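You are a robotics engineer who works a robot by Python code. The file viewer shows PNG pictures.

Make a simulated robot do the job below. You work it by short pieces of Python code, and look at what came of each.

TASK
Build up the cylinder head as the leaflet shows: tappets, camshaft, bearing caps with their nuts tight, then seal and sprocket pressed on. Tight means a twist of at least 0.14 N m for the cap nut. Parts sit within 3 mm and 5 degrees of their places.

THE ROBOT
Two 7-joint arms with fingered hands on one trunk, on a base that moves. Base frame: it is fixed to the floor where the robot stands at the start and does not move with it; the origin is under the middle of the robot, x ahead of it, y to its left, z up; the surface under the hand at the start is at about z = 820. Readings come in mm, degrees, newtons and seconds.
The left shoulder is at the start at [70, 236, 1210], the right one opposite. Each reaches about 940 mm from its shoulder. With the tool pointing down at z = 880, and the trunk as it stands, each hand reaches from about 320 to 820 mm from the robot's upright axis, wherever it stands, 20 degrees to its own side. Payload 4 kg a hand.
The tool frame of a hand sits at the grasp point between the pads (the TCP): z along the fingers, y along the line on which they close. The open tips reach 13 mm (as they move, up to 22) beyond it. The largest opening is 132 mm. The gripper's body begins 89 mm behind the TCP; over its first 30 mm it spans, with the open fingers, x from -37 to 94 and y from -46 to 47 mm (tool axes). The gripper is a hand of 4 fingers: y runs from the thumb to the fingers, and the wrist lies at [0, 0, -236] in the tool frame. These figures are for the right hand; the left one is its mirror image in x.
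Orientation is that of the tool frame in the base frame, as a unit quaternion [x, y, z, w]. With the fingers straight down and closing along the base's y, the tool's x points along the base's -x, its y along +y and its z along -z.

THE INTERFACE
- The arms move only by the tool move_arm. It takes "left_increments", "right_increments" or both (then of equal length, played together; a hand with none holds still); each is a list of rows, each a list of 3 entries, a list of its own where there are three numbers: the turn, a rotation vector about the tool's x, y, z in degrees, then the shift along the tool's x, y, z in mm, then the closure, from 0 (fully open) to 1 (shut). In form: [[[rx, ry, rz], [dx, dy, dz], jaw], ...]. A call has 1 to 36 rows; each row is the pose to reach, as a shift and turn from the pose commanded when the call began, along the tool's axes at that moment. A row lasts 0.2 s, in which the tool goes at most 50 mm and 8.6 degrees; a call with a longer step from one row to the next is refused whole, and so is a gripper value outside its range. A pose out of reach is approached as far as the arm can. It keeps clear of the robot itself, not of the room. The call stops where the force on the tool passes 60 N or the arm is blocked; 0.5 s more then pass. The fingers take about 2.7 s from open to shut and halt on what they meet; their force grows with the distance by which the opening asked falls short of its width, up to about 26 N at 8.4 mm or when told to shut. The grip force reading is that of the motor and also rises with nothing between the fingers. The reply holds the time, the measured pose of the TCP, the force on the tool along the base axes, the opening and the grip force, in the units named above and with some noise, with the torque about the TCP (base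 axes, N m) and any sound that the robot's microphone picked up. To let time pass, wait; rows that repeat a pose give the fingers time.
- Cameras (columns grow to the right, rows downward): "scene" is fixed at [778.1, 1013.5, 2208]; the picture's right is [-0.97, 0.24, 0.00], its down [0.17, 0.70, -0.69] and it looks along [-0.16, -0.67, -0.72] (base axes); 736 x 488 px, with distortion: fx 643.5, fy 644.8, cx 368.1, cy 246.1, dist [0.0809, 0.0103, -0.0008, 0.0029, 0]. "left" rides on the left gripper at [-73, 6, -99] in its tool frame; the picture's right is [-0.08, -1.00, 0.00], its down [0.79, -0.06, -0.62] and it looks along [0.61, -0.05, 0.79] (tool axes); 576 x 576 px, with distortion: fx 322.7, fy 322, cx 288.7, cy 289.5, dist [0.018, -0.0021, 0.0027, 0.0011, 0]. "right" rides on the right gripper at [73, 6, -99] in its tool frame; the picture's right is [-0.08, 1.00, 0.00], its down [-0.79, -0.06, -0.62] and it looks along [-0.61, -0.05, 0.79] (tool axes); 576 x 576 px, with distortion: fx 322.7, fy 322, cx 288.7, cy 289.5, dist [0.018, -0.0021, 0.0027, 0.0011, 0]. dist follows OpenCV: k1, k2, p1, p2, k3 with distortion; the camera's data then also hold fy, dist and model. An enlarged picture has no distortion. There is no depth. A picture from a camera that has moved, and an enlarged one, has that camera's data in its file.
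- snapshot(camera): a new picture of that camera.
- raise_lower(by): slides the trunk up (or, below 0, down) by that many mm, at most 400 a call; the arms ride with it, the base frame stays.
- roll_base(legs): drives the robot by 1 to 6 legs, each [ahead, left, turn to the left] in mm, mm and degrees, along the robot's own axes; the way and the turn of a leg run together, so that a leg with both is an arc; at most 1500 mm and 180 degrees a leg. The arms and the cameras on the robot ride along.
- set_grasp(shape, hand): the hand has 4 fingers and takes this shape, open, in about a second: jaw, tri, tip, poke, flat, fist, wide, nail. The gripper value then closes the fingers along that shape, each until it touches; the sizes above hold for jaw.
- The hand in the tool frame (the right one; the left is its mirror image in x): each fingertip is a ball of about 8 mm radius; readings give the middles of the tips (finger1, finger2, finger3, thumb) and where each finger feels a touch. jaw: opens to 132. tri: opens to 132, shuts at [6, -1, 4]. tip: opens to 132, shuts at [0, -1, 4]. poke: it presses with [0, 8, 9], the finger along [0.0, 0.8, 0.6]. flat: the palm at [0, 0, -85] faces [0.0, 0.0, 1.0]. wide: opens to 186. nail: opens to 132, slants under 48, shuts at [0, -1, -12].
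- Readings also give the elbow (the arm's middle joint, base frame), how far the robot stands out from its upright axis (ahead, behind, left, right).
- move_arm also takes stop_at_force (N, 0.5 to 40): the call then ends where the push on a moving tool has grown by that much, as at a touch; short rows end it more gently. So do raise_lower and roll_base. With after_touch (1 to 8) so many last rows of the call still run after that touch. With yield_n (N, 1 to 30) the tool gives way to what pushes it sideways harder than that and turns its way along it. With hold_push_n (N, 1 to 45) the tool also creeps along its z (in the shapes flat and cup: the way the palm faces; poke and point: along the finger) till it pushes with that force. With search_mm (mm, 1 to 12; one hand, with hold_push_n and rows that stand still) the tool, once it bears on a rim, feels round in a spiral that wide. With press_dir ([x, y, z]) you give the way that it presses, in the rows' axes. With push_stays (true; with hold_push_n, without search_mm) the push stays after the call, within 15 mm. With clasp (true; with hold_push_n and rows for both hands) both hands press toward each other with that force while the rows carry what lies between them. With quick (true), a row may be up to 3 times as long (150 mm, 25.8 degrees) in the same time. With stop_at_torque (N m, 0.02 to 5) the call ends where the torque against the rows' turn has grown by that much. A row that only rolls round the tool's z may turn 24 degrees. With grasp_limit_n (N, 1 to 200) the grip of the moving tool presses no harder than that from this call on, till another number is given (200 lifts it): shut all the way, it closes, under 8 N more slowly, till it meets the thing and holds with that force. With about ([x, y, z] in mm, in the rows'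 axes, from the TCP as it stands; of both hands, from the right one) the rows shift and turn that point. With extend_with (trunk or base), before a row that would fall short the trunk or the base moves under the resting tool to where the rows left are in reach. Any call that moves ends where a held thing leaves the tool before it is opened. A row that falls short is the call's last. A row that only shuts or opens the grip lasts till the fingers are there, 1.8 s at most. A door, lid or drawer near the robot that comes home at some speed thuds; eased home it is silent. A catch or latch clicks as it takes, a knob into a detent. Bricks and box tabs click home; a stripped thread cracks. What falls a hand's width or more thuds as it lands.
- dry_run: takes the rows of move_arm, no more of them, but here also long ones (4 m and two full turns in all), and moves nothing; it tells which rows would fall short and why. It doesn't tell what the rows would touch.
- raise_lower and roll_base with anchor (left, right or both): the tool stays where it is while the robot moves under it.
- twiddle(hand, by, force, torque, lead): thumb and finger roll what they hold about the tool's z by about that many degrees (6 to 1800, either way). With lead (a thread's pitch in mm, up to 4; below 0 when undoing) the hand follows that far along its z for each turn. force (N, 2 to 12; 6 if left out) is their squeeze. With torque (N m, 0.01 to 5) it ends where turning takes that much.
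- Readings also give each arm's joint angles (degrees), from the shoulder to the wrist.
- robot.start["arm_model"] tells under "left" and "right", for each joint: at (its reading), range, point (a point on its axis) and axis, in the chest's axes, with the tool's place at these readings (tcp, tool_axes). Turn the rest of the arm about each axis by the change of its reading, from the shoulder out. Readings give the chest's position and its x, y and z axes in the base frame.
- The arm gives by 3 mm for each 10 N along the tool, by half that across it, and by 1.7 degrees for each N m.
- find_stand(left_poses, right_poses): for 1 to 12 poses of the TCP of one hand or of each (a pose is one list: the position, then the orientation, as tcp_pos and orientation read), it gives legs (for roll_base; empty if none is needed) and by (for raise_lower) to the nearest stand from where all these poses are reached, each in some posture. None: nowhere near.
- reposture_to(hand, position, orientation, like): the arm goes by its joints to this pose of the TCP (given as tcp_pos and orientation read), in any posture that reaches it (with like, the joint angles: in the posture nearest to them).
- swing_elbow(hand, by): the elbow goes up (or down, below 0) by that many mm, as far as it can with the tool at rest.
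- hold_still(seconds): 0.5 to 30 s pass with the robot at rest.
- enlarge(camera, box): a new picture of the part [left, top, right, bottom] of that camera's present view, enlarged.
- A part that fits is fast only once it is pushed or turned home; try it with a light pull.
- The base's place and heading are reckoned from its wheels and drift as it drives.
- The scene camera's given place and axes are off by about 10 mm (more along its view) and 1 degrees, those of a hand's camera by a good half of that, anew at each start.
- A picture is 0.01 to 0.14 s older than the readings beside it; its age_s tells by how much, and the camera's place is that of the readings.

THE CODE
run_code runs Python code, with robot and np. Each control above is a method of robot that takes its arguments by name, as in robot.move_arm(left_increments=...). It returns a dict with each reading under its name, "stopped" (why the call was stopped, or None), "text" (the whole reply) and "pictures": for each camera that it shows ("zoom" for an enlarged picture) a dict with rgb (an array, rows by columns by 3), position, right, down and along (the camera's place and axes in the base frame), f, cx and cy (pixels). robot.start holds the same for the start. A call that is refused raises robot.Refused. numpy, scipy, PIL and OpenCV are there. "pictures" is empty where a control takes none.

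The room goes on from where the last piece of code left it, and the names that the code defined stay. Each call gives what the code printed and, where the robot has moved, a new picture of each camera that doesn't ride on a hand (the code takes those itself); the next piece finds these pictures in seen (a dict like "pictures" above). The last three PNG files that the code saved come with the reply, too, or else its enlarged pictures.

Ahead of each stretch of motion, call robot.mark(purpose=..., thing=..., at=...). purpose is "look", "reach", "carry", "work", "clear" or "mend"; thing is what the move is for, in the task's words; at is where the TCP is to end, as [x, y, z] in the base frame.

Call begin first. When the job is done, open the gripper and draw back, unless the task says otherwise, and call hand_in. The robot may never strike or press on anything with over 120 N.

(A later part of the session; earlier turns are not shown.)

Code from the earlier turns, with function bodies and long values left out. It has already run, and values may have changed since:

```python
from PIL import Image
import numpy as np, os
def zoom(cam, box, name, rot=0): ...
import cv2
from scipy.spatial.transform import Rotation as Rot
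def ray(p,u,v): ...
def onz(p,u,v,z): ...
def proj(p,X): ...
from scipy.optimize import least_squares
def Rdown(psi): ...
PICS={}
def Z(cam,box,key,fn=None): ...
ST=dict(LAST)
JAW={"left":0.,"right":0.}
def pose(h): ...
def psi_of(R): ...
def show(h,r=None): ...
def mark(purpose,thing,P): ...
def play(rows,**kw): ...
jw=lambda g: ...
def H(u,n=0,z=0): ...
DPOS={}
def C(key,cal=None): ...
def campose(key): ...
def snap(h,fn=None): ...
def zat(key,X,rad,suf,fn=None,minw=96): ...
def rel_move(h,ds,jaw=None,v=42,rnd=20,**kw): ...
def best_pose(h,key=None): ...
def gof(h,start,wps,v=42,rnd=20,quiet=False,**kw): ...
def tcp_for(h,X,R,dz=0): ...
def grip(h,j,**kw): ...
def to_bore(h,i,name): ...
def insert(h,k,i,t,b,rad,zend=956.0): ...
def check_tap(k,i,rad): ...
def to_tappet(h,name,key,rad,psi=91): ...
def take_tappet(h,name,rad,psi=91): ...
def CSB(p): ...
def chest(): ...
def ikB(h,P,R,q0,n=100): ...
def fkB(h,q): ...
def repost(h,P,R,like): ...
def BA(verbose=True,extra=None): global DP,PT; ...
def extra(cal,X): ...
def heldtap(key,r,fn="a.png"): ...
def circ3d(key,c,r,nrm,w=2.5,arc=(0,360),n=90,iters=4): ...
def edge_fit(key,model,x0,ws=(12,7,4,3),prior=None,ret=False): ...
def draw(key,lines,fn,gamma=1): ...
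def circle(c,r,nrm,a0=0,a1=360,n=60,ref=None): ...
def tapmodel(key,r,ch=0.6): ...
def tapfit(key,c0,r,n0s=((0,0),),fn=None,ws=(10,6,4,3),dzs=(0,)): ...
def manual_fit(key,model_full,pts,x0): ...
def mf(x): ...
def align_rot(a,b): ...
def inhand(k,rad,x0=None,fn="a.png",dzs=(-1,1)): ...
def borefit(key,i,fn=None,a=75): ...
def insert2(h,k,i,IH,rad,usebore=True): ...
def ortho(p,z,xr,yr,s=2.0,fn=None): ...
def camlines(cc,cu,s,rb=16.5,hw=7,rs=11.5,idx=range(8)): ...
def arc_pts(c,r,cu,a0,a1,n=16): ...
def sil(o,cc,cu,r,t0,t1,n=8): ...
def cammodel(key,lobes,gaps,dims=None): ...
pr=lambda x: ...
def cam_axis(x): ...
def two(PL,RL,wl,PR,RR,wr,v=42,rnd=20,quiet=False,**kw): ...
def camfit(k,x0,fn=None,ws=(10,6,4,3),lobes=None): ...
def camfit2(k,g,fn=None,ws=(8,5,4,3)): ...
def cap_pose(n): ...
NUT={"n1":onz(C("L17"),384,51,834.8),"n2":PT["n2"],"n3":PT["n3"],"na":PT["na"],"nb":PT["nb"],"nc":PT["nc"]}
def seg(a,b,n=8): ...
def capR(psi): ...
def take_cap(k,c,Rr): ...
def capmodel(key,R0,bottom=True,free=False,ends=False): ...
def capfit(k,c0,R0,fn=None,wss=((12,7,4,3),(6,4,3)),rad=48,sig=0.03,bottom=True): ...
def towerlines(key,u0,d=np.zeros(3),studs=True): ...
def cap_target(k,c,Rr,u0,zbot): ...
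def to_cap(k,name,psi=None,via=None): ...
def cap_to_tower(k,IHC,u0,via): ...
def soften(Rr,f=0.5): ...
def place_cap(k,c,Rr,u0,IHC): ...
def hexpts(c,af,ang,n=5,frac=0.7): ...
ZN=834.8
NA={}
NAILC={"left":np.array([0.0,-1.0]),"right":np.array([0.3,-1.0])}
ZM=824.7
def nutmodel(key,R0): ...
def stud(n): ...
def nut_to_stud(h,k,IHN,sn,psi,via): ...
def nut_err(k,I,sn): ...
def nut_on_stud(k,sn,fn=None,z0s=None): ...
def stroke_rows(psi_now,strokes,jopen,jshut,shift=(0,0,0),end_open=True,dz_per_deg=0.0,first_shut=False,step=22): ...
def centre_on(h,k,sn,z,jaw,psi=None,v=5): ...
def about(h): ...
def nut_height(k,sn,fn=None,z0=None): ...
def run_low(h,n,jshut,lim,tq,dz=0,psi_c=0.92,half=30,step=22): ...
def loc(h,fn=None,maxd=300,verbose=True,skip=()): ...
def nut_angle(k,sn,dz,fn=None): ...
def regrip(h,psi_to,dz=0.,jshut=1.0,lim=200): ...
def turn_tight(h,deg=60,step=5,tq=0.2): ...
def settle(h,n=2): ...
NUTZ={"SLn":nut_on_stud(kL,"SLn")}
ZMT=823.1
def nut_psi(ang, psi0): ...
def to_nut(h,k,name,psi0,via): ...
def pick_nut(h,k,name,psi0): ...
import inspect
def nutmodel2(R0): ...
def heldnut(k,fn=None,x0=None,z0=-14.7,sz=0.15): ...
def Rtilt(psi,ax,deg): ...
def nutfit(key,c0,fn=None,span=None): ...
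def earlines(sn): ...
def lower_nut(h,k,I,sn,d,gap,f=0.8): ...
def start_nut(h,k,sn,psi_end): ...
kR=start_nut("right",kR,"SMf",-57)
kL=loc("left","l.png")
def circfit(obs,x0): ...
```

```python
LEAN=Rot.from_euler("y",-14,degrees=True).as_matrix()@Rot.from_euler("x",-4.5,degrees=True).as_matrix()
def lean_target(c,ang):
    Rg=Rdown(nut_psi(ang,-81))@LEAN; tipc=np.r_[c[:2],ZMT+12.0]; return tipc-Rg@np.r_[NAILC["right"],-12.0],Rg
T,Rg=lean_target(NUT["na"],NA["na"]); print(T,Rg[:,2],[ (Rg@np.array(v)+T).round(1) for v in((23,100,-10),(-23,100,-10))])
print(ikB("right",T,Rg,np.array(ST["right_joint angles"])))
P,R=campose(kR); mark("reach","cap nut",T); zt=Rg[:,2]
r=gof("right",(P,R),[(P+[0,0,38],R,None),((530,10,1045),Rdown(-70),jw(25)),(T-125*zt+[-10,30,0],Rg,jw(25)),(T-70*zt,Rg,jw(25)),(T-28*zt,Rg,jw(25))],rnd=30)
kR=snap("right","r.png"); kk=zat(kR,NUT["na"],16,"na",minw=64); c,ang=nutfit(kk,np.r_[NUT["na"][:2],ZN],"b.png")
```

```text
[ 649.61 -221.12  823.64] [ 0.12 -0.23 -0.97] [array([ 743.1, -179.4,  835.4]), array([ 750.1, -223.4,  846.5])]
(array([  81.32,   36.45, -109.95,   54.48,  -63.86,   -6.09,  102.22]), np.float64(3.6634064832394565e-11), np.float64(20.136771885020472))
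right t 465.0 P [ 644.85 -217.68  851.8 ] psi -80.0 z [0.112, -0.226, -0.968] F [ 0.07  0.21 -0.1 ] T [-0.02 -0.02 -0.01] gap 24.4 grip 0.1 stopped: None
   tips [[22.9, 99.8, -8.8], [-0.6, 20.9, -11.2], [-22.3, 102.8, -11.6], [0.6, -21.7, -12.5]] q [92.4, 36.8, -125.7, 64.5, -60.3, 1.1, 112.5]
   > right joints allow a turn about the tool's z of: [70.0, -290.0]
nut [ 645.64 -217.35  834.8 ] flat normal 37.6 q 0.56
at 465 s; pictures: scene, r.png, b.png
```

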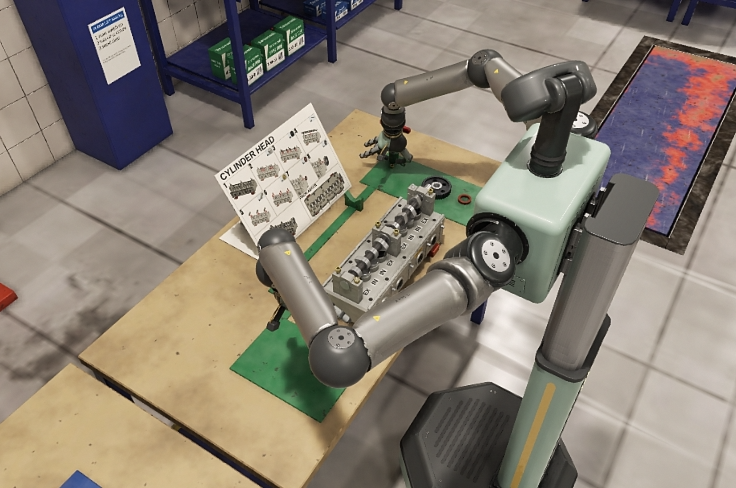

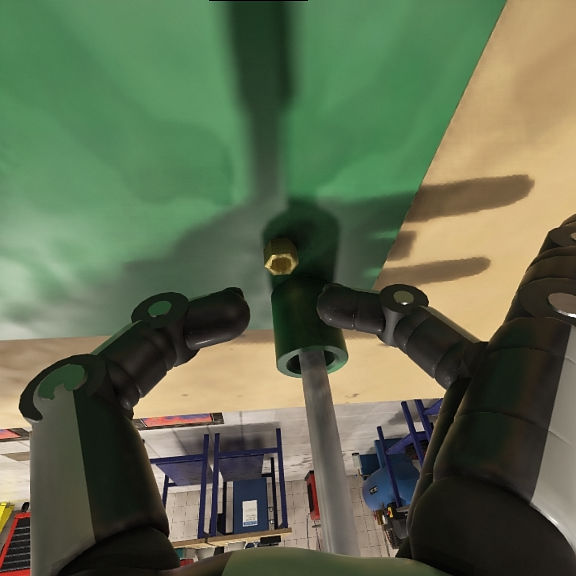

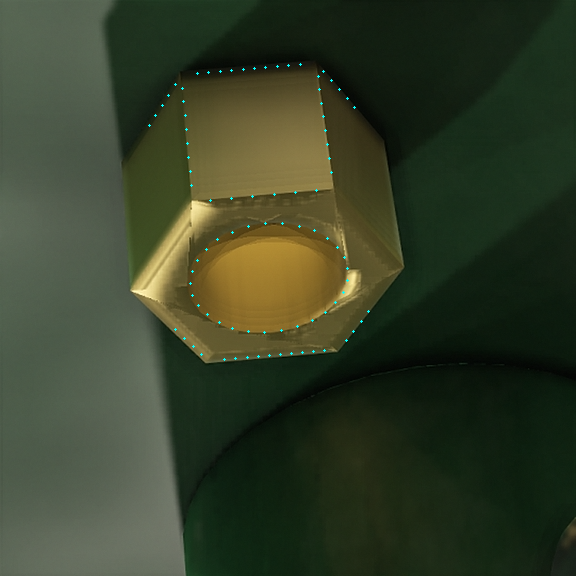

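```python
HPIC=kR; Z("right",[255,310,365,420],kR+"hold","c.png"); Z("right",[200,330,446,576],kR+"shaft",None)
pts=[(186,520),(215,455),(280,405),(360,374),(470,363),(560,377)]
X=np.array([onz(C(kk),u,v,ZM) for u,v in pts]); s=least_squares(lambda x:np.hypot(X[:,0]-x[0],X[:,1]-x[1])-x[2],[655,-250,16]); print(s.x,s.fun)
T,Rg=lean_target(c,ang); P,R=campose(kR); print(T,P)
gof("right",(P,R),[(T-14*Rg[:,2],Rg,None),(T,Rg,None)],v=14,rnd=5,stop_at_force=4)
```

```text
[ 659.93 -251.94   16.24] [-0.06  0.09  0.02 -0.01 -0.12  0.08]
[ 647.98 -220.23  823.64] [ 645.21 -215.54  849.97]
right t 466.6 P [ 647.52 -221.11  824.8 ] psi -81.2 z [0.105, -0.236, -0.966] F [-0.57 -0.01  0.  ] T [ 0.01 -0.02 -0.02] gap 24.3 grip 0.1 stopped: None
   tips [[22.9, 99.8, -8.8], [-0.6, 20.9, -11.2], [-22.3, 102.8, -11.6], [0.6, -21.7, -12.5]] q [88.6, 34.8, -125.5, 59.6, -58.5, 1.5, 112.2]
   > right joints allow a turn about the tool's z of: [70.0, -290.0]
at 467 s; pictures: scene, c.png
```

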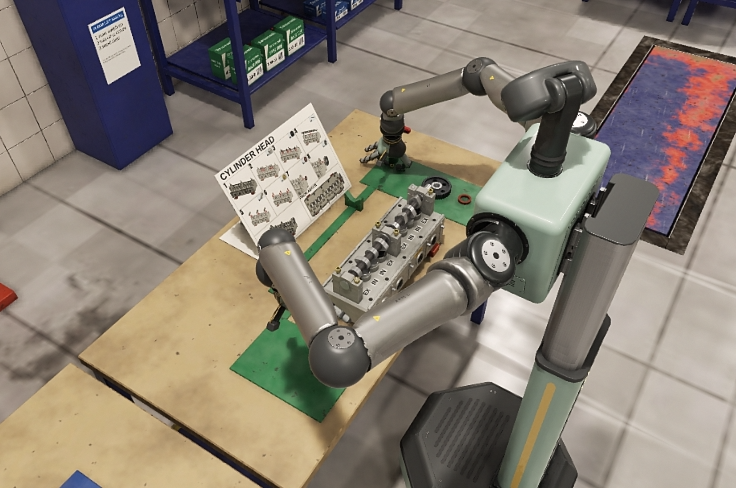

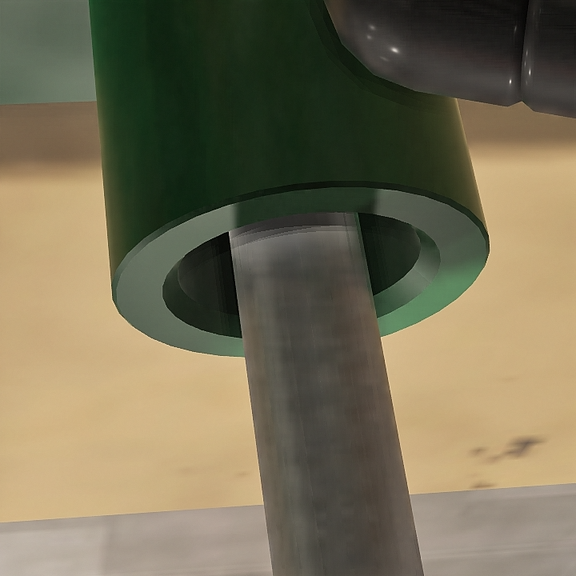

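```python
HOLD=np.array([659.5,-251.5,866.3])
pd=(Rg.T@np.array([0,0,-1.])).tolist()
r=play({"right":[[[0,0,0],[0,0,0],JAW["right"]]]*4},hold_push_n=3,press_dir=pd); show("right",r)
r=play({"right":[[[0,0,0],[0,0,0],1.0]]},grasp_limit_n=5,hold_push_n=3,press_dir=pd); show("right",r)
r=play({"right":[[[0,0,0],[0,0,-8*i],1.0] for i in(1,2,3)]}); show("right",r)
kR=snap("right","r.png"); IHN=heldnut(kR,"a.png",x0=(np.array([0.8,-1.4,-14.8]),LEAN.T@np.diag([1.,-1,-1]))); print(IHN[1])
```

```text
right t 467.6 P [ 648.46 -222.72  824.  ] psi -81.2 z [0.105, -0.236, -0.966] F [-0.7  -0.15  3.7 ] T [0.01 0.1  0.01] gap 25.5 grip 0.1 stopped: None
   tips [[22.9, 99.8, -8.8], [-0.6, 20.9, -11.2], [-22.3, 102.8, -11.6], [-0.1, -22.2, -13.6]] q [88.4, 34.6, -125.5, 59.3, -58.5, 1.6, 112.1]
   > right_touch: [-, -, -, [6.9, -24.0, -4.2]]
   > right joints allow a turn about the tool's z of: [70.0, -290.0]
right t 469.1 P [ 648.45 -222.15  823.5 ] psi -81.2 z [0.105, -0.236, -0.966] F [ 0.93 -0.48  2.3 ] T [ 0.   -0.04  0.01] gap 8.8 grip 3.3 stopped: None
   tips [[22.7, 91.6, -2.6], [-0.3, 10.9, -11.3], [-22.6, 95.5, -6.1], [-0.4, -16.4, -12.9]] q [88.4, 34.7, -125.5, 59.4, -58.4, 1.5, 112.2]
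   > right_touch: [[24.4, 91.1, 4.4], [-0.3, 4.5, -11.4], -, [1.3, -10.7, -11.6]]
   > right joints allow a turn about the tool's z of: [70.0, -290.0]
right t 470.1 P [ 644.82 -215.98  847.2 ] psi -81.2 z [0.107, -0.235, -0.966] F [-0.14 -0.14  0.4 ] T [-0.01 -0.01 -0.01] gap 8.9 grip 3.4 stopped: None
   tips [[23.7, 90.5, -3.7], [-0.3, 10.9, -11.3], [-23.3, 91.5, -2.8], [-0.4, -16.4, -12.9]] q [91.1, 36.3, -124.4, 63.4, -61.2, 0.4, 113.2]
   > right_touch: [-, [-0.2, 4.4, -11.0], -, [0.1, -8.4, -12.3]]
   > right joints allow a turn about the tool's z of: [70.0, -290.0]
nut top(head) [-413.07  220.92  859.11] bottom [-413.09  221.14  849.12] tilt [-1.3   0.11] q 0.84 tool [  0.98  -2.24 -14.36]
[[ 0.97  0.01 -0.24]
 [ 0.02 -1.    0.05]
 [-0.24 -0.05 -0.97]]
at 470 s; pictures: scene, r.png, a.png
```

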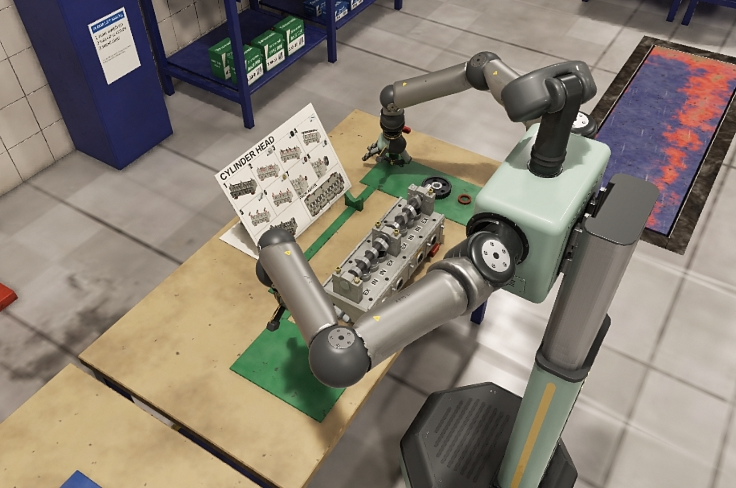

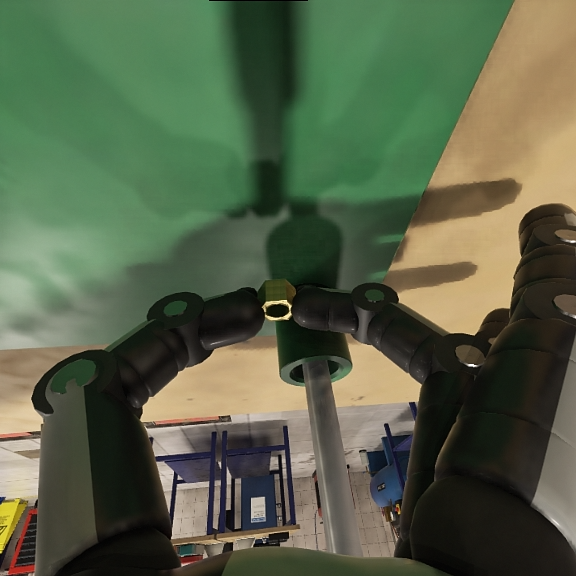

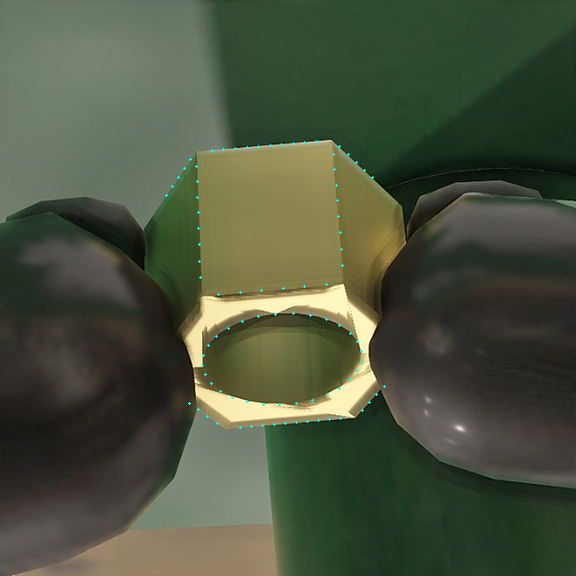

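```python
P,R=campose(kR); Rp=Rdown(-22)@LEAN; b=IHN[0]-10*IHN[1][:,2]
T=stud("SRf")+[0,0,6]-Rp@b; mark("carry","cap nut",T-[0,0,8]); print((Rp@IHN[1])[:,2])
gof("right",(P,R),[(P-60*R[:,2]+[-5,15,0],R,1),((560,-110,1000),Rdown(-60)@LEAN,1),(T+[25,-20,45],Rp,1),(T+[0,0,22],Rp,1),(T,Rp,1)],rnd=30)
kR=loc("right","r.png"); I=heldnut(kR,"a.png",x0=IHN); d,gap=nut_err(kR,I,"SRf"); draw(kR+"n",earlines("SRf"),"b.png",.8)
```

```text
[-0.01 -0.02  1.  ]
right t 473.5 P [ 448.1     7.34 1007.1 ] psi -21.0 z [0.255, -0.014, -0.967] F [ 0.07 -0.21 -0.7 ] T [ 0.02 -0.01  0.04] gap 8.5 grip 3.1 stopped: None
   tips [[23.7, 90.5, -3.7], [-0.3, 10.9, -11.3], [-22.5, 93.2, -4.8], [-0.4, -16.4, -12.9]] q [116.6, 44.5, -118.4, 133.9, -70.5, -7.7, 108.1]
   > right_touch: [-, [0.5, 4.5, -11.2], -, [-0.6, -8.0, -12.4]]
   > right joints allow a turn about the tool's z of: [60.0, -280.0]
R48 marks [] corr [0. 0. 0.] sdz 0.80 res 0.00 TCP(head) [-190.62   30.87 1007.82] psi -21.0 z [0.254, -0.014, -0.967]
nut top(head) [-191.89   25.76 1021.12] bottom [-191.63   25.84 1011.12] tilt [-0.44 -1.53] q 0.84 tool [  0.87  -2.   -14.13]
err [ 2.38 -0.18  0.  ] gap 3.9
at 474 s; pictures: scene, r.png, a.png, b.png
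```

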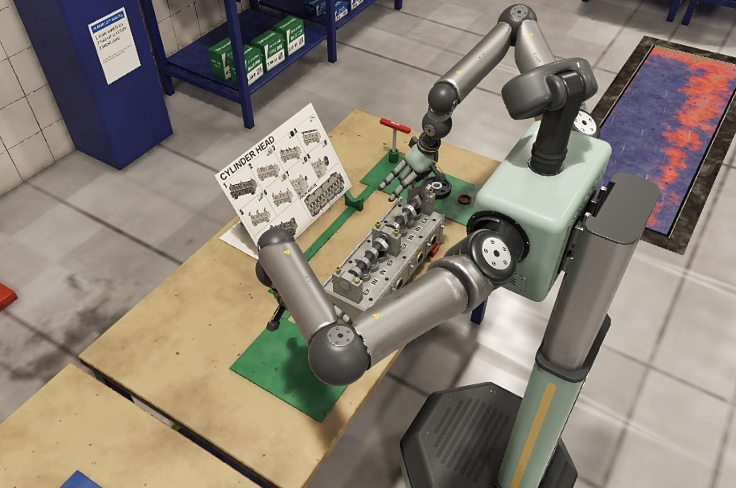

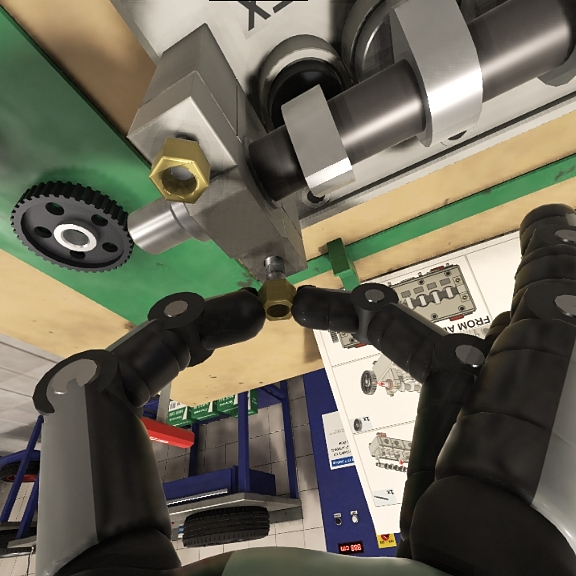

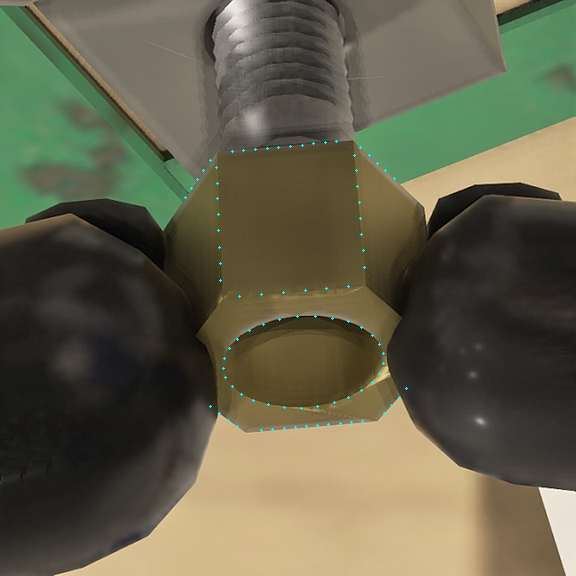

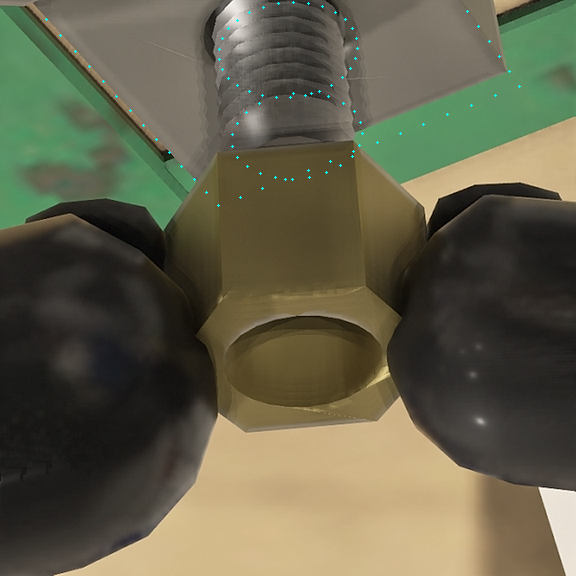

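```python
k1=zat(kR,stud("SRn")+[0,0,-3],24,"m",minw=64); draw(k1,earlines("SRn")[:3]+[circle(stud("SRn")+[0,0,5.1],4.33,(0,0,1),n=30)],"a.png",.8)
kL=snap("left"); k2=zat(kL,stud("SRf")+[0,0,5],20,"s","b.png",minw=64)
```

```text
at 474 s; pictures: a.png, b.png
```

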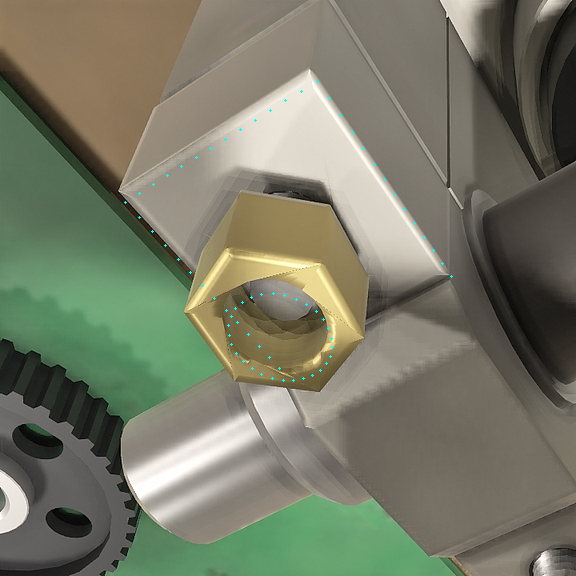

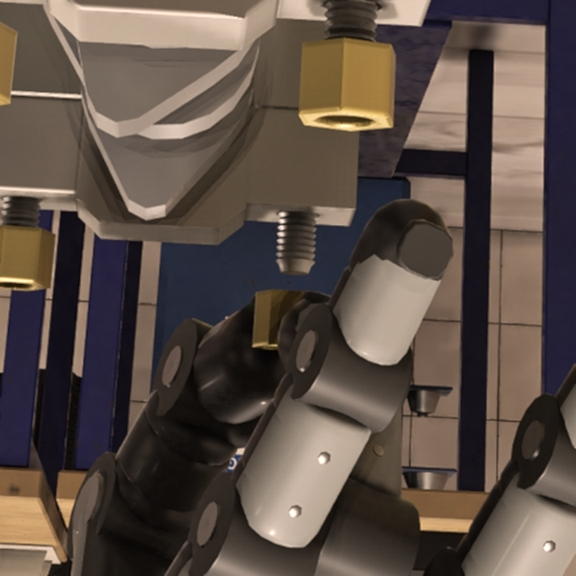

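```python
def relocate(k,obs):
    def f(x):
        DPOS[k]=x; e=[x/1.5]
        for kk,X,u,v in obs:
            o,d=ray(C(kk),u,v); e.append(np.cross(X-o,d)/0.2)
        return np.concatenate(e)
    s=least_squares(f,np.zeros(3)); DPOS[k]=s.x; print("corr",s.x,"res",np.round(s.fun[3:]*.2,2))
relocate(kR,[(k1,H(-202.9,-39,996.2),119,191),(k1,H(-180.9,-39,996.2),311,69),(k1,stud("SRn")+[0,0,5.1],277,322),(kR+"n",H(-180.9,39,996.2),505,72)])
d,gap=nut_err(kR,I,"SRf"); draw(kR+"n",earlines("SRf"),"b.png",.8)
```

```text
corr [0.71 0.25 1.1 ] res [-0.08  0.01 -0.03  0.04 -0.05  0.03  0.38  0.17  0.08 -0.24 -0.17 -0.22]
err [ 1.66 -0.43  0.  ] gap 5.0
at 474 s; pictures: b.png
```

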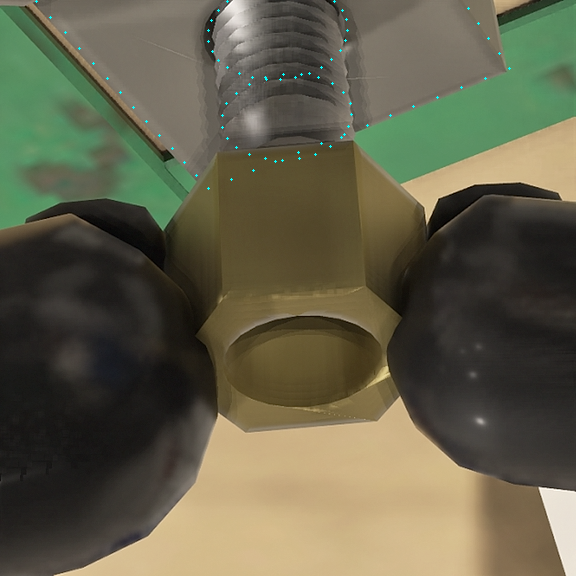

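```python
P,R=campose(kR)
r=gof("right",(P,R),[(P+[1.9,-0.45,-2.5],R,1)],v=4,quiet=True)
kR=snap("right"); I=heldnut(kR,None,x0=I); draw(kR+"n",earlines("SRf"),"a.png",.8)
kL=snap("left"); k2=zat(kL,stud("SRf")+[0,0,5],20,"s","b.png",minw=64)
```

```text
nut top(head) [-192.46   28.89 1019.39] bottom [-192.19   28.98 1009.4 ] tilt [-0.44 -1.56] q 0.88 tool [  0.85  -2.01 -14.13]
at 474 s; pictures: scene, a.png, b.png
```

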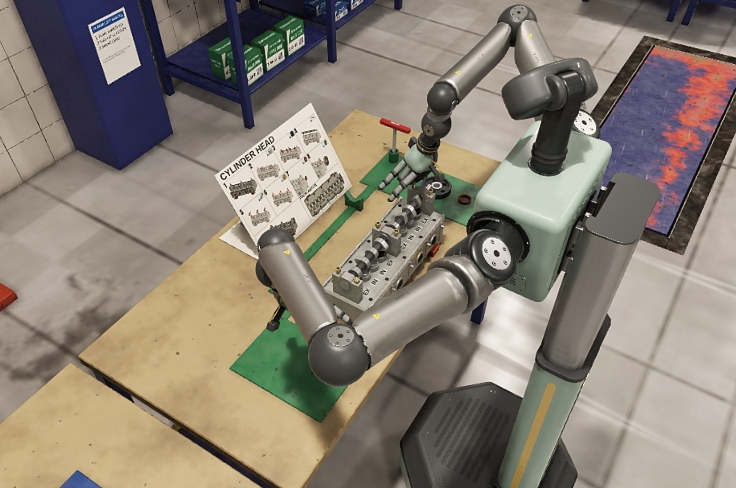

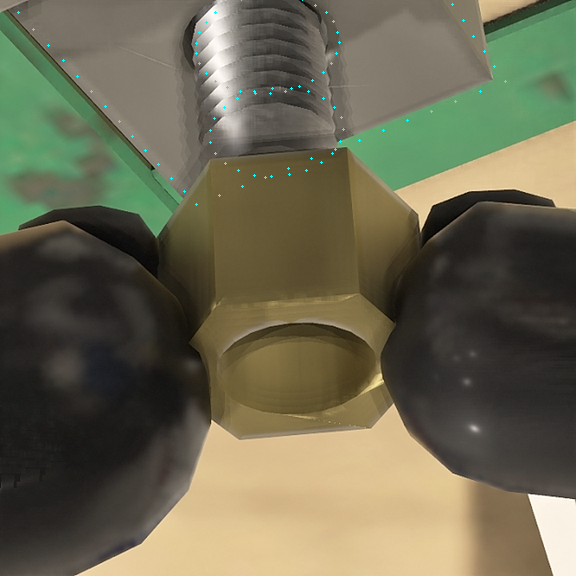

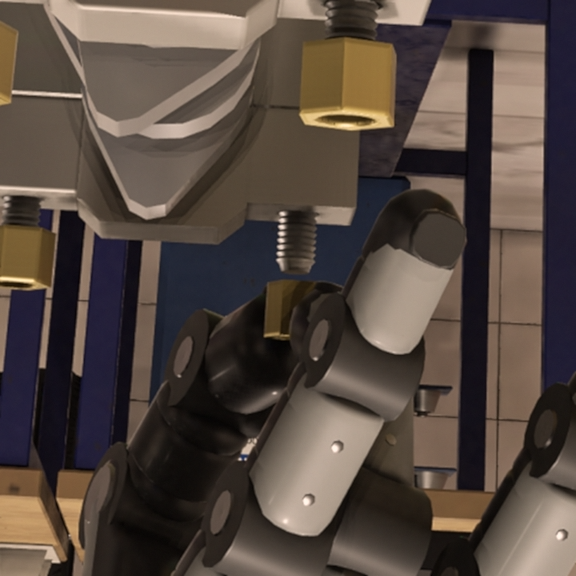

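```python
P,R=pose("right"); dd=np.array([-0.8,0.1,0])
r=gof("right",(P,R),[(P+dd+[0,0,-1.5],R,1),(P+dd+[0,0,-7.8],R,1)],v=2.2,rnd=1,stop_at_force=1.5)
kR=snap("right"); I=heldnut(kR,"a.png",x0=I)
kL=snap("left"); k2=zat(kL,stud("SRf")+[0,0,5],20,"s","b.png",minw=64)
```

```text
right t 476.0 P [ 450.08    7.65 1000.8 ] psi -21.0 z [0.255, -0.014, -0.967] F [-1.47 -1.22  0.4 ] T [-0.01  0.01  0.  ] gap 9.0 grip 2.6 stopped: None
   tips [[23.7, 90.5, -3.7], [-0.3, 10.9, -11.3], [-22.5, 93.2, -4.8], [-0.4, -16.4, -12.9]] q [115.2, 44.3, -118.8, 133.2, -69.9, -9.1, 107.4]
   > right_touch: [-, [0.2, 5.2, -11.0], -, [-0.7, -8.1, -11.8]]
   > right joints allow a turn about the tool's z of: [60.0, -280.0]
nut top(head) [-192.07   26.79 1012.73] bottom [-191.71   26.03 1002.76] tilt [ 4.42 -1.99] q 0.87 tool [  1.51  -2.17 -14.42]
at 476 s; pictures: scene, a.png, b.png
```

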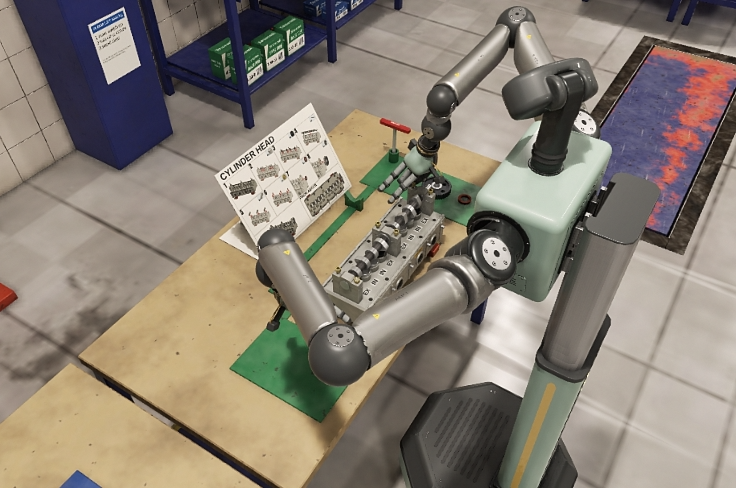

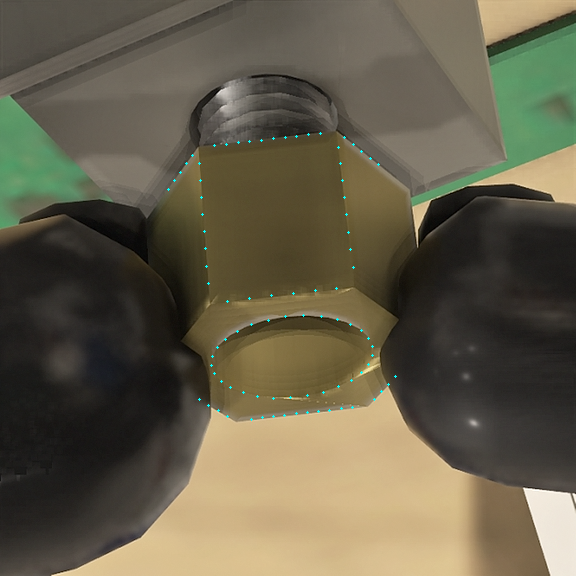

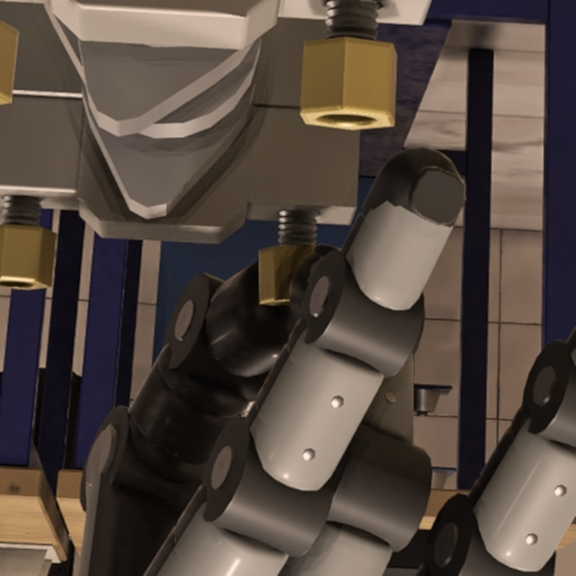

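```python
P,R=pose("right"); dd=np.array([-0.8,-0.5,0])
r=gof("right",(P,R),[(P+dd+[0,0,-1.0],R,1),(P+dd+[0,0,-2.6],R,1)],v=1.2,rnd=1,stop_at_force=2.5)
kR=snap("right"); I=heldnut(kR,"a.png",x0=I)
kL=snap("left"); k2=zat(kL,stud("SRf")+[0,0,5],20,"s","b.png",minw=64)
```

```text
right t 477.5 P [449.75   6.16 999.5 ] psi -21.0 z [0.255, -0.014, -0.967] F [-0.77 -0.37  1.3 ] T [-0.01  0.02  0.02] gap 8.7 grip 5.0 stopped: stopped in row 5 (right hand): the force on the tool changed by as much as was asked; the commanded pose now lies on the row's line, as far along as the tool got
   tips [[23.2, 82.9, 1.3], [-0.3, 10.9, -11.3], [-22.8, 87.5, -1.0], [-0.4, -16.4, -12.9]] q [115.0, 44.4, -118.8, 133.3, -69.9, -9.3, 107.5]
   > right_touch: [-, [-0.4, 4.9, -10.9], -, [0.4, -8.0, -13.0]]
   > right joints allow a turn about the tool's z of: [60.0, -280.0]
   > stopped in row 5 (right hand): the force on the tool changed by as much as was asked; the commanded pose now lies on the row's line, as far along as the tool got
nut top(head) [-190.89   25.88 1012.88] bottom [-190.92   25.91 1002.88] tilt [-0.16  0.18] q 0.88 tool [  1.41  -2.19 -14.99]
at 477 s; pictures: scene, a.png, b.png
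```

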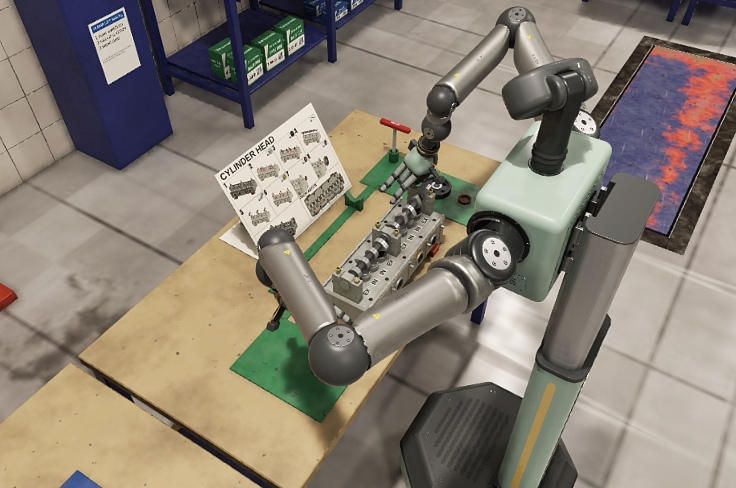

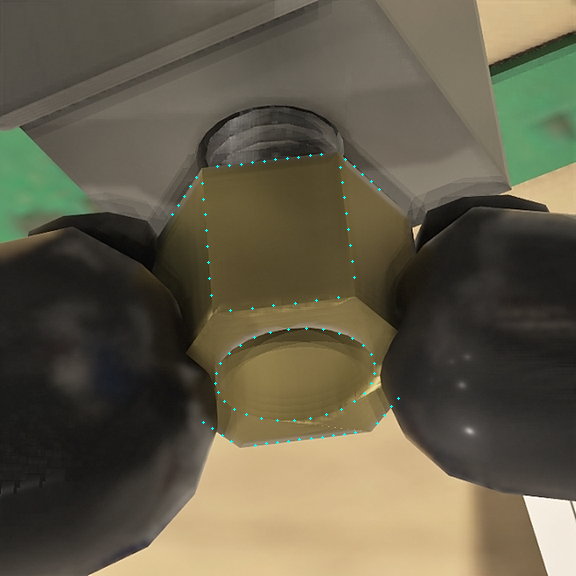

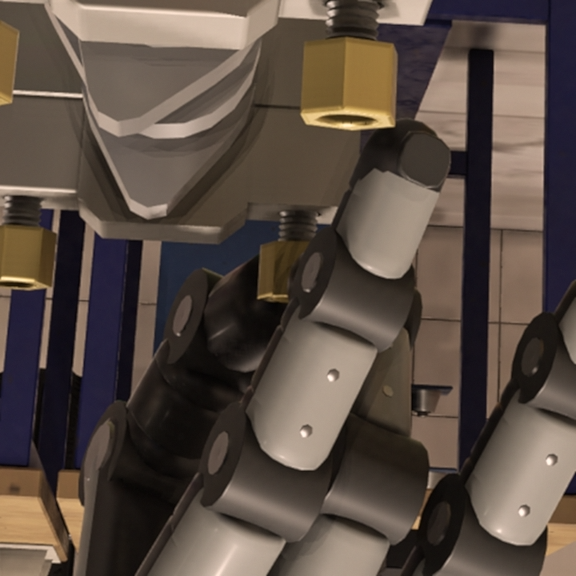

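```python
P,R=pose("right"); mark("work","cap nut",P); ax=R.T@np.array([0,0,-1.]); a=I[0]-3*I[1][:,2]
rows=[[(ax*t).tolist(),[0,0,0],1.0] for t in (6,14,22,29,34,34)]+[[(ax*34).tolist(),[0,0,0],jw(22)]]
r=play({"right":rows},about=[float(v) for v in a]); show("right",r)
kR=loc("right","r.png"); NUTZ["SRf"]=nut_on_stud(kR,"SRf","a.png")
kL=snap("left"); k2=zat(kL,stud("SRf")+[0,0,5],20,"s","b.png",minw=64)
```

```text
right t 480.3 P [ 448.58    3.81 1000.4 ] psi -54.7 z [0.204, -0.158, -0.966] F [0.77 0.22 1.6 ] T [0.01 0.05 0.02] gap 24.6 grip 0.1 stopped: None
   tips [[22.9, 102.2, -12.1], [-0.3, 19.3, -11.7], [-22.8, 101.7, -12.0], [0.4, -23.6, -12.2]] q [116.3, 34.8, -120.4, 129.6, -74.7, -4.3, 146.5]
   > right_touch: [-, -, -, [6.5, -24.9, -4.3]]
   > right joints allow a turn about the tool's z of: [20.0, -320.0]
R52 marks ['N4', 'F4'] corr [0.05 0.49 0.91] sdz 0.43 res 0.57 TCP(head) [-194.2    33.21  999.53] psi -54.9 z [0.205, -0.157, -0.966]
SRf nut top z 1012.25 flat 14.6 side 0.46 cost 738
at 480 s; pictures: scene, r.png, a.png, b.png
```

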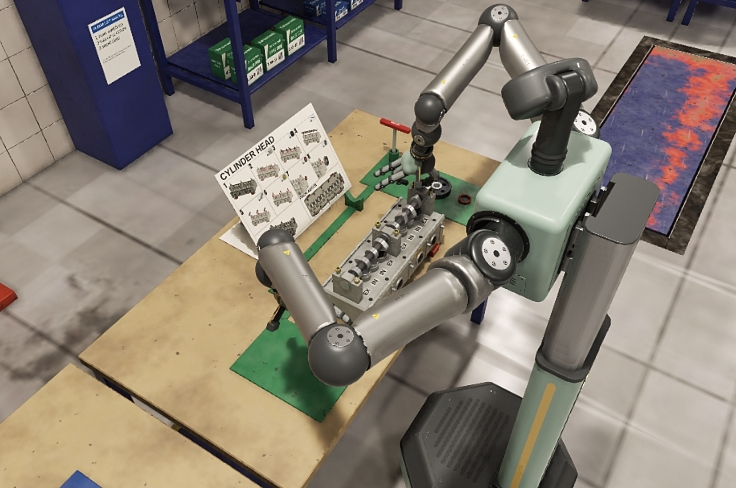

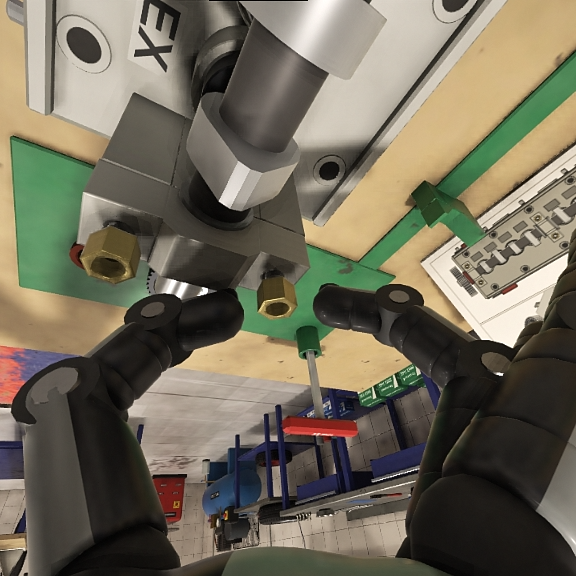

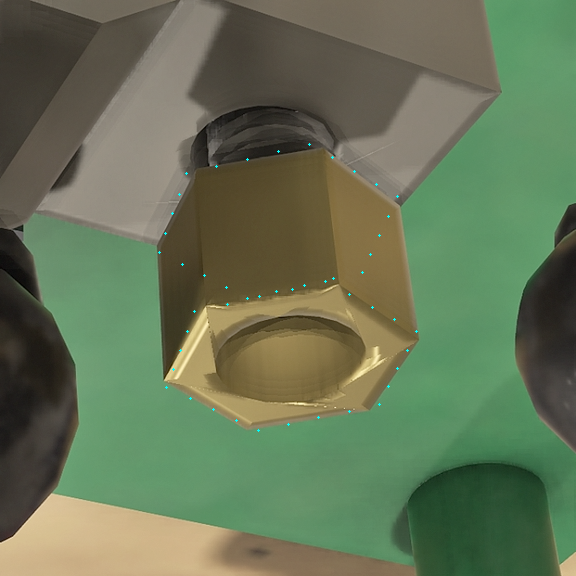

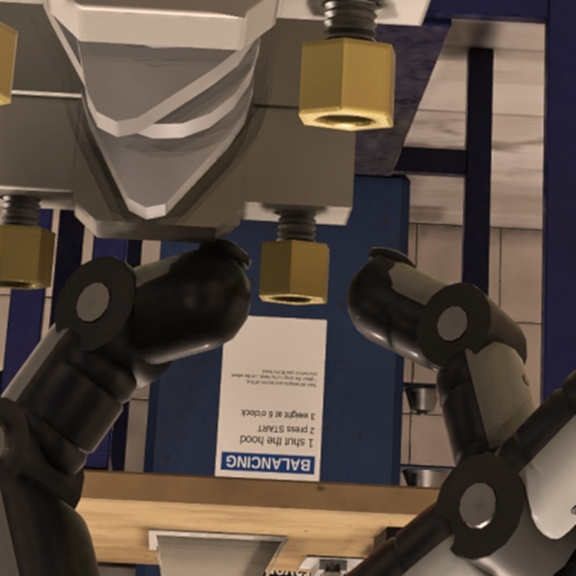

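```python
Z("right",[255,320,385,450],kR+"w","a.png"); Z("right",[272,385,368,481],kR+"w2",None)
kk=zat(kL,np.array([659,-251,930.]),90,"w","b.png")
W=zoom("scene",[360,108,430,175],"c.png"); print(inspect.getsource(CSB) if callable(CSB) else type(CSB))
```

```text
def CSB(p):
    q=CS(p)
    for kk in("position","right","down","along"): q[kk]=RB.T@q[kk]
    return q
at 480 s; pictures: a.png, b.png, c.png
```

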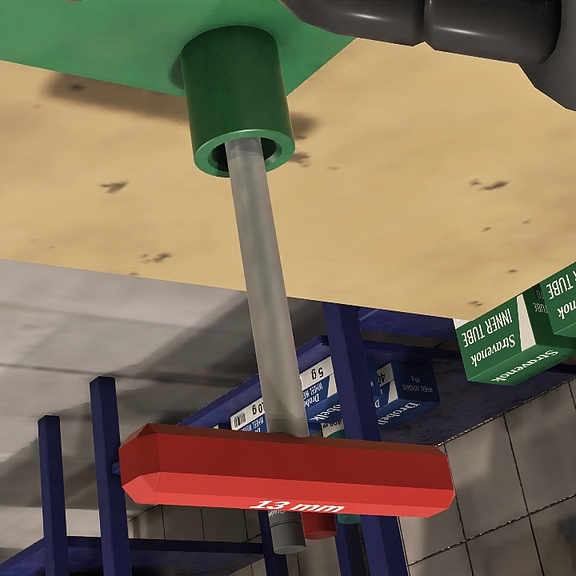

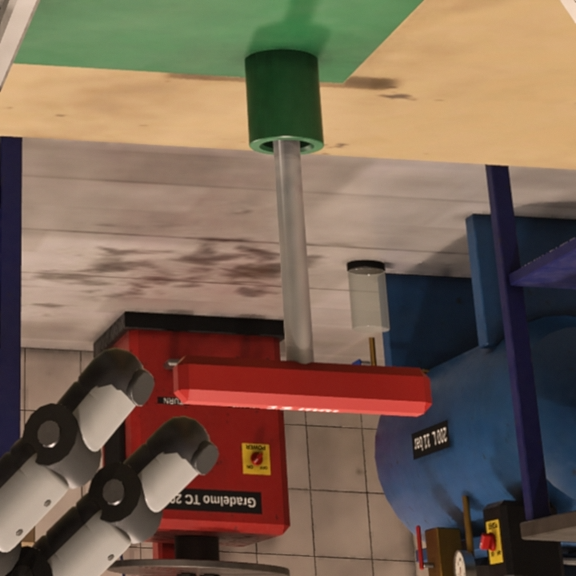

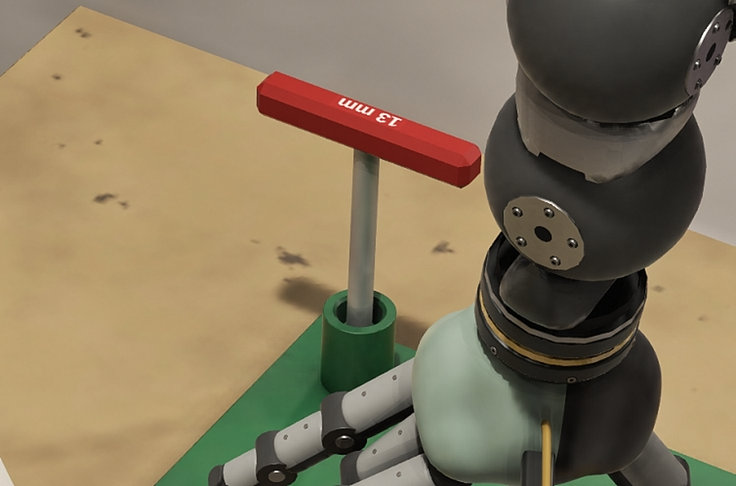

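```python
def handle_pts(x):
    c=x[:3]; a=np.array([np.cos(x[3]),np.sin(x[3]),0]); s=np.array([-a[1],a[0],0]); hl,rc=x[4],x[5]
    g=lambda e,ang:c+e*hl*a+rc*(np.cos(np.radians(ang))*s+np.sin(np.radians(ang))*np.array([0,0,1.]))
    return g
obs=[(C(kR+"w"),-1,-60,148,424),(C(kR+"w"),1,-60,438,447),(C(kR+"w"),-1,0,137,472),(C(kR+"w"),1,0,449,490),
     (C(kk),-1,0,186,389),(C(kk),1,0,425,401),(C(kk),-1,-60,188,357),(C(kk),1,-60,420,367)]
def f(x):
    g=handle_pts(x); e=[]
    for i,(p,en,ang,u,v) in enumerate(obs):
        o,d=ray(p,u,v); e.append(np.cross(g(en,ang)-o-(np.r_[x[6],0,x[7]] if i>3 else 0),d))
    return np.r_[np.concatenate(e),x[6:]/3,(x[1]+251.5)/2]
s=least_squares(f,[659,-251,970,0,50,11,0,0]); print(s.x,np.degrees(s.x[3]),np.round(s.fun,1))
g=handle_pts(s.x); L=[seg(g(-1,a),g(1,a),20) for a in(0,60,120,180,-60)]+[seg(HOLD,np.r_[HOLD[:2],960],20),circle(HOLD,16.3,(0,0,1),n=30)]
draw(kR+"w",L,"a.png")
p=CSB(W); im=np.asarray(W["rgb"]).astype(np.uint8).copy()
for l in L:
    for u,v in proj(p,l): cv2.circle(im,(int(u),int(v)),1,(0,255,255),-1)
Image.fromarray(im).save("b.png"); WFIT=s.x.copy()
```

```text
[ 654.67 -252.41  972.73    0.06   50.28   14.46   -5.28    0.91] 3.4024288907042264 [ 1.6 -0.3  3.6  0.2 -0.4  1.7 -0.5  0.9 -3.7 -1.2 -0.4 -2.4 -0.6  0.  -1.1 -0.8 -0.2 -0.4  0.6 -0.1  1.3  0.9  0.2  0.8 -1.8  0.3 -0.5]
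at 480 s; pictures: a.png, b.png
```

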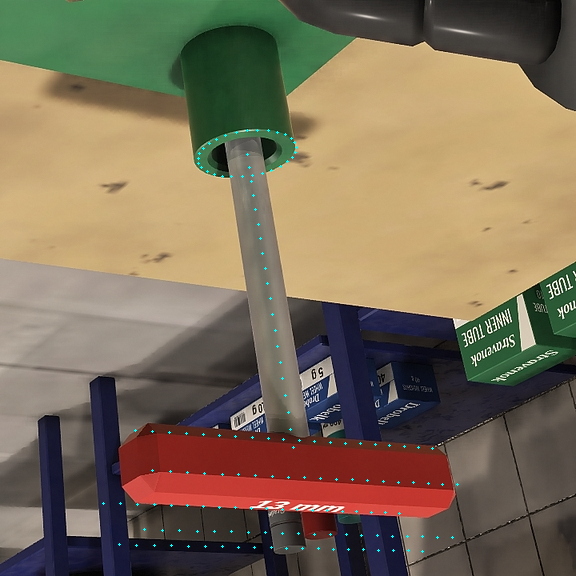

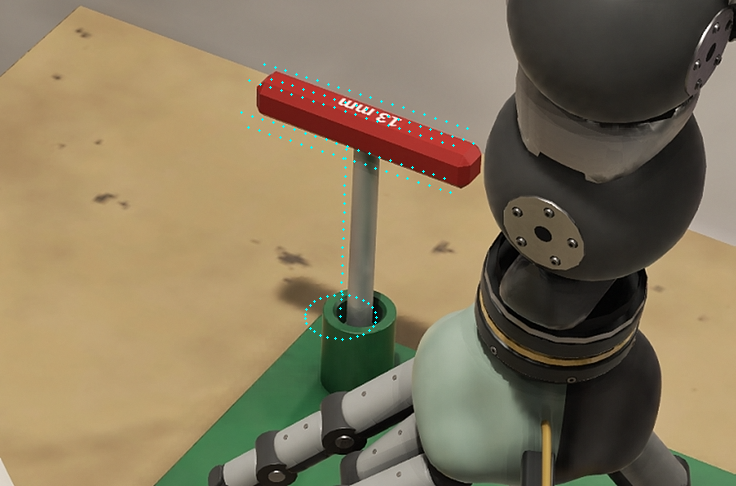

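```python
Z("right",[276,405,320,449],kR+"w3","a.png"); Z("right",[322,405,366,449],kR+"w4","b.png"); W2=zoom("scene",[382,114,414,136],"c.png")
```

```text
at 480 s; pictures: a.png, b.png, c.png
```

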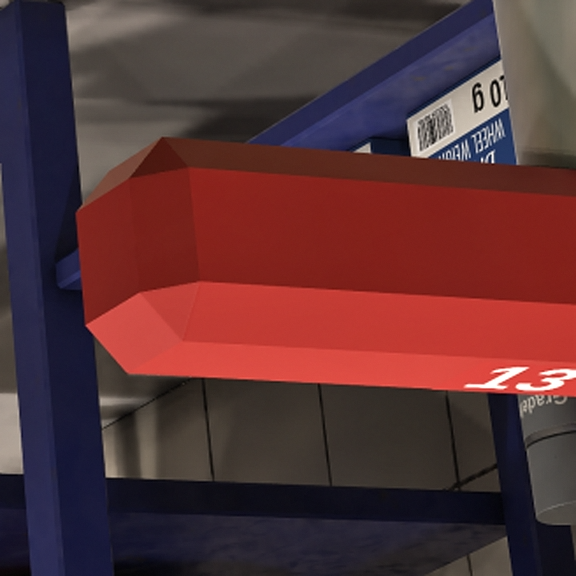

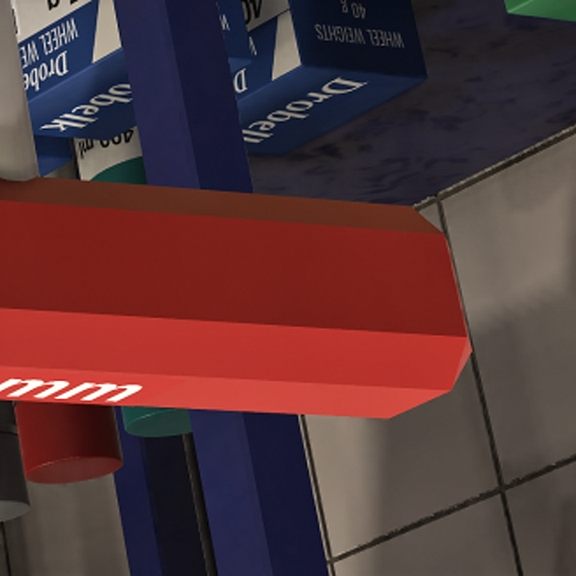

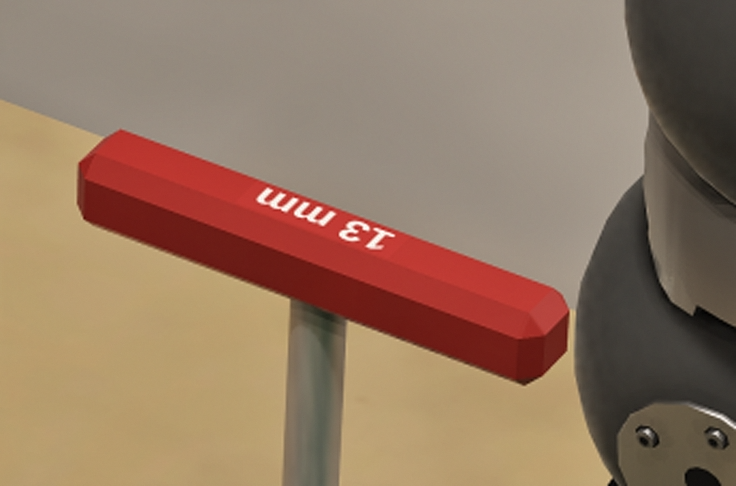

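```python
def hp(x,e,s,z):   # s,z: 2=face, 1=inner
    c=x[:3]; a=np.array([np.cos(x[3]),np.sin(x[3]),0]); sd=np.array([-a[1],a[0],0]); hl,hw,hh,ch=x[4:8]
    return c+e*(hl-ch)*a+np.sign(s)*(hw-ch*(abs(s)==1))*sd+np.sign(z)*(hh-ch*(abs(z)==1))*np.array([0,0,1.])
obs=[("w3",-1,2,-1,189,168),("w3",-1,2,1,199,282),("w3",-1,1,-2,163,138),("w3",-1,1,2,182,341),("w3",-1,-1,2,129,374),("w4",1,2,-1,447,235),("w4",1,2,1,465,338),("w4",1,1,2,451,389),("w4",1,-1,2,389,417),("w4",1,1,-2,411,206)]
def f(x):
    e=[]
    for k,en,s_,z_,u,v in obs:
        o,d=ray(C(kR+k),u,v); e.append(np.cross(hp(x,en,s_,z_)-o,d))
    return np.r_[np.concatenate(e),(x[0]-659.5)/3,(x[1]+251.5)/3]
s=least_squares(f,[659,-251,970,0,55,9,10,4]); print(s.x,np.degrees(s.x[3]),np.round(s.fun,1)); WFIT=s.x.copy()
print(ikB("right",np.r_[WFIT[:2],970],Rdown(0),np.array(ST["right_joint angles"])))
```

```text
[ 658.97 -251.91  967.12    0.02   54.54    8.85    8.88    3.93] 0.9317049048762359 [ 0.   0.   0.   0.   0.  -0.1  0.  -0.   0.   0.   0.  -0.1 -0.1 -0.1  0.  -0.  -0.1  0.2 -0.1 -0.  -0.2  0.   0.  -0.   0.   0.  -0.1  0.   0.  -0.  -0.2
 -0.1]
(array([  99.91,   32.84, -130.27,   41.38,  -71.87,   31.44,   11.29]), np.float64(3.970271369270729e-07), np.float64(12.134126262567264))
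at 480 s; pictures: none, as the robot has not moved
```

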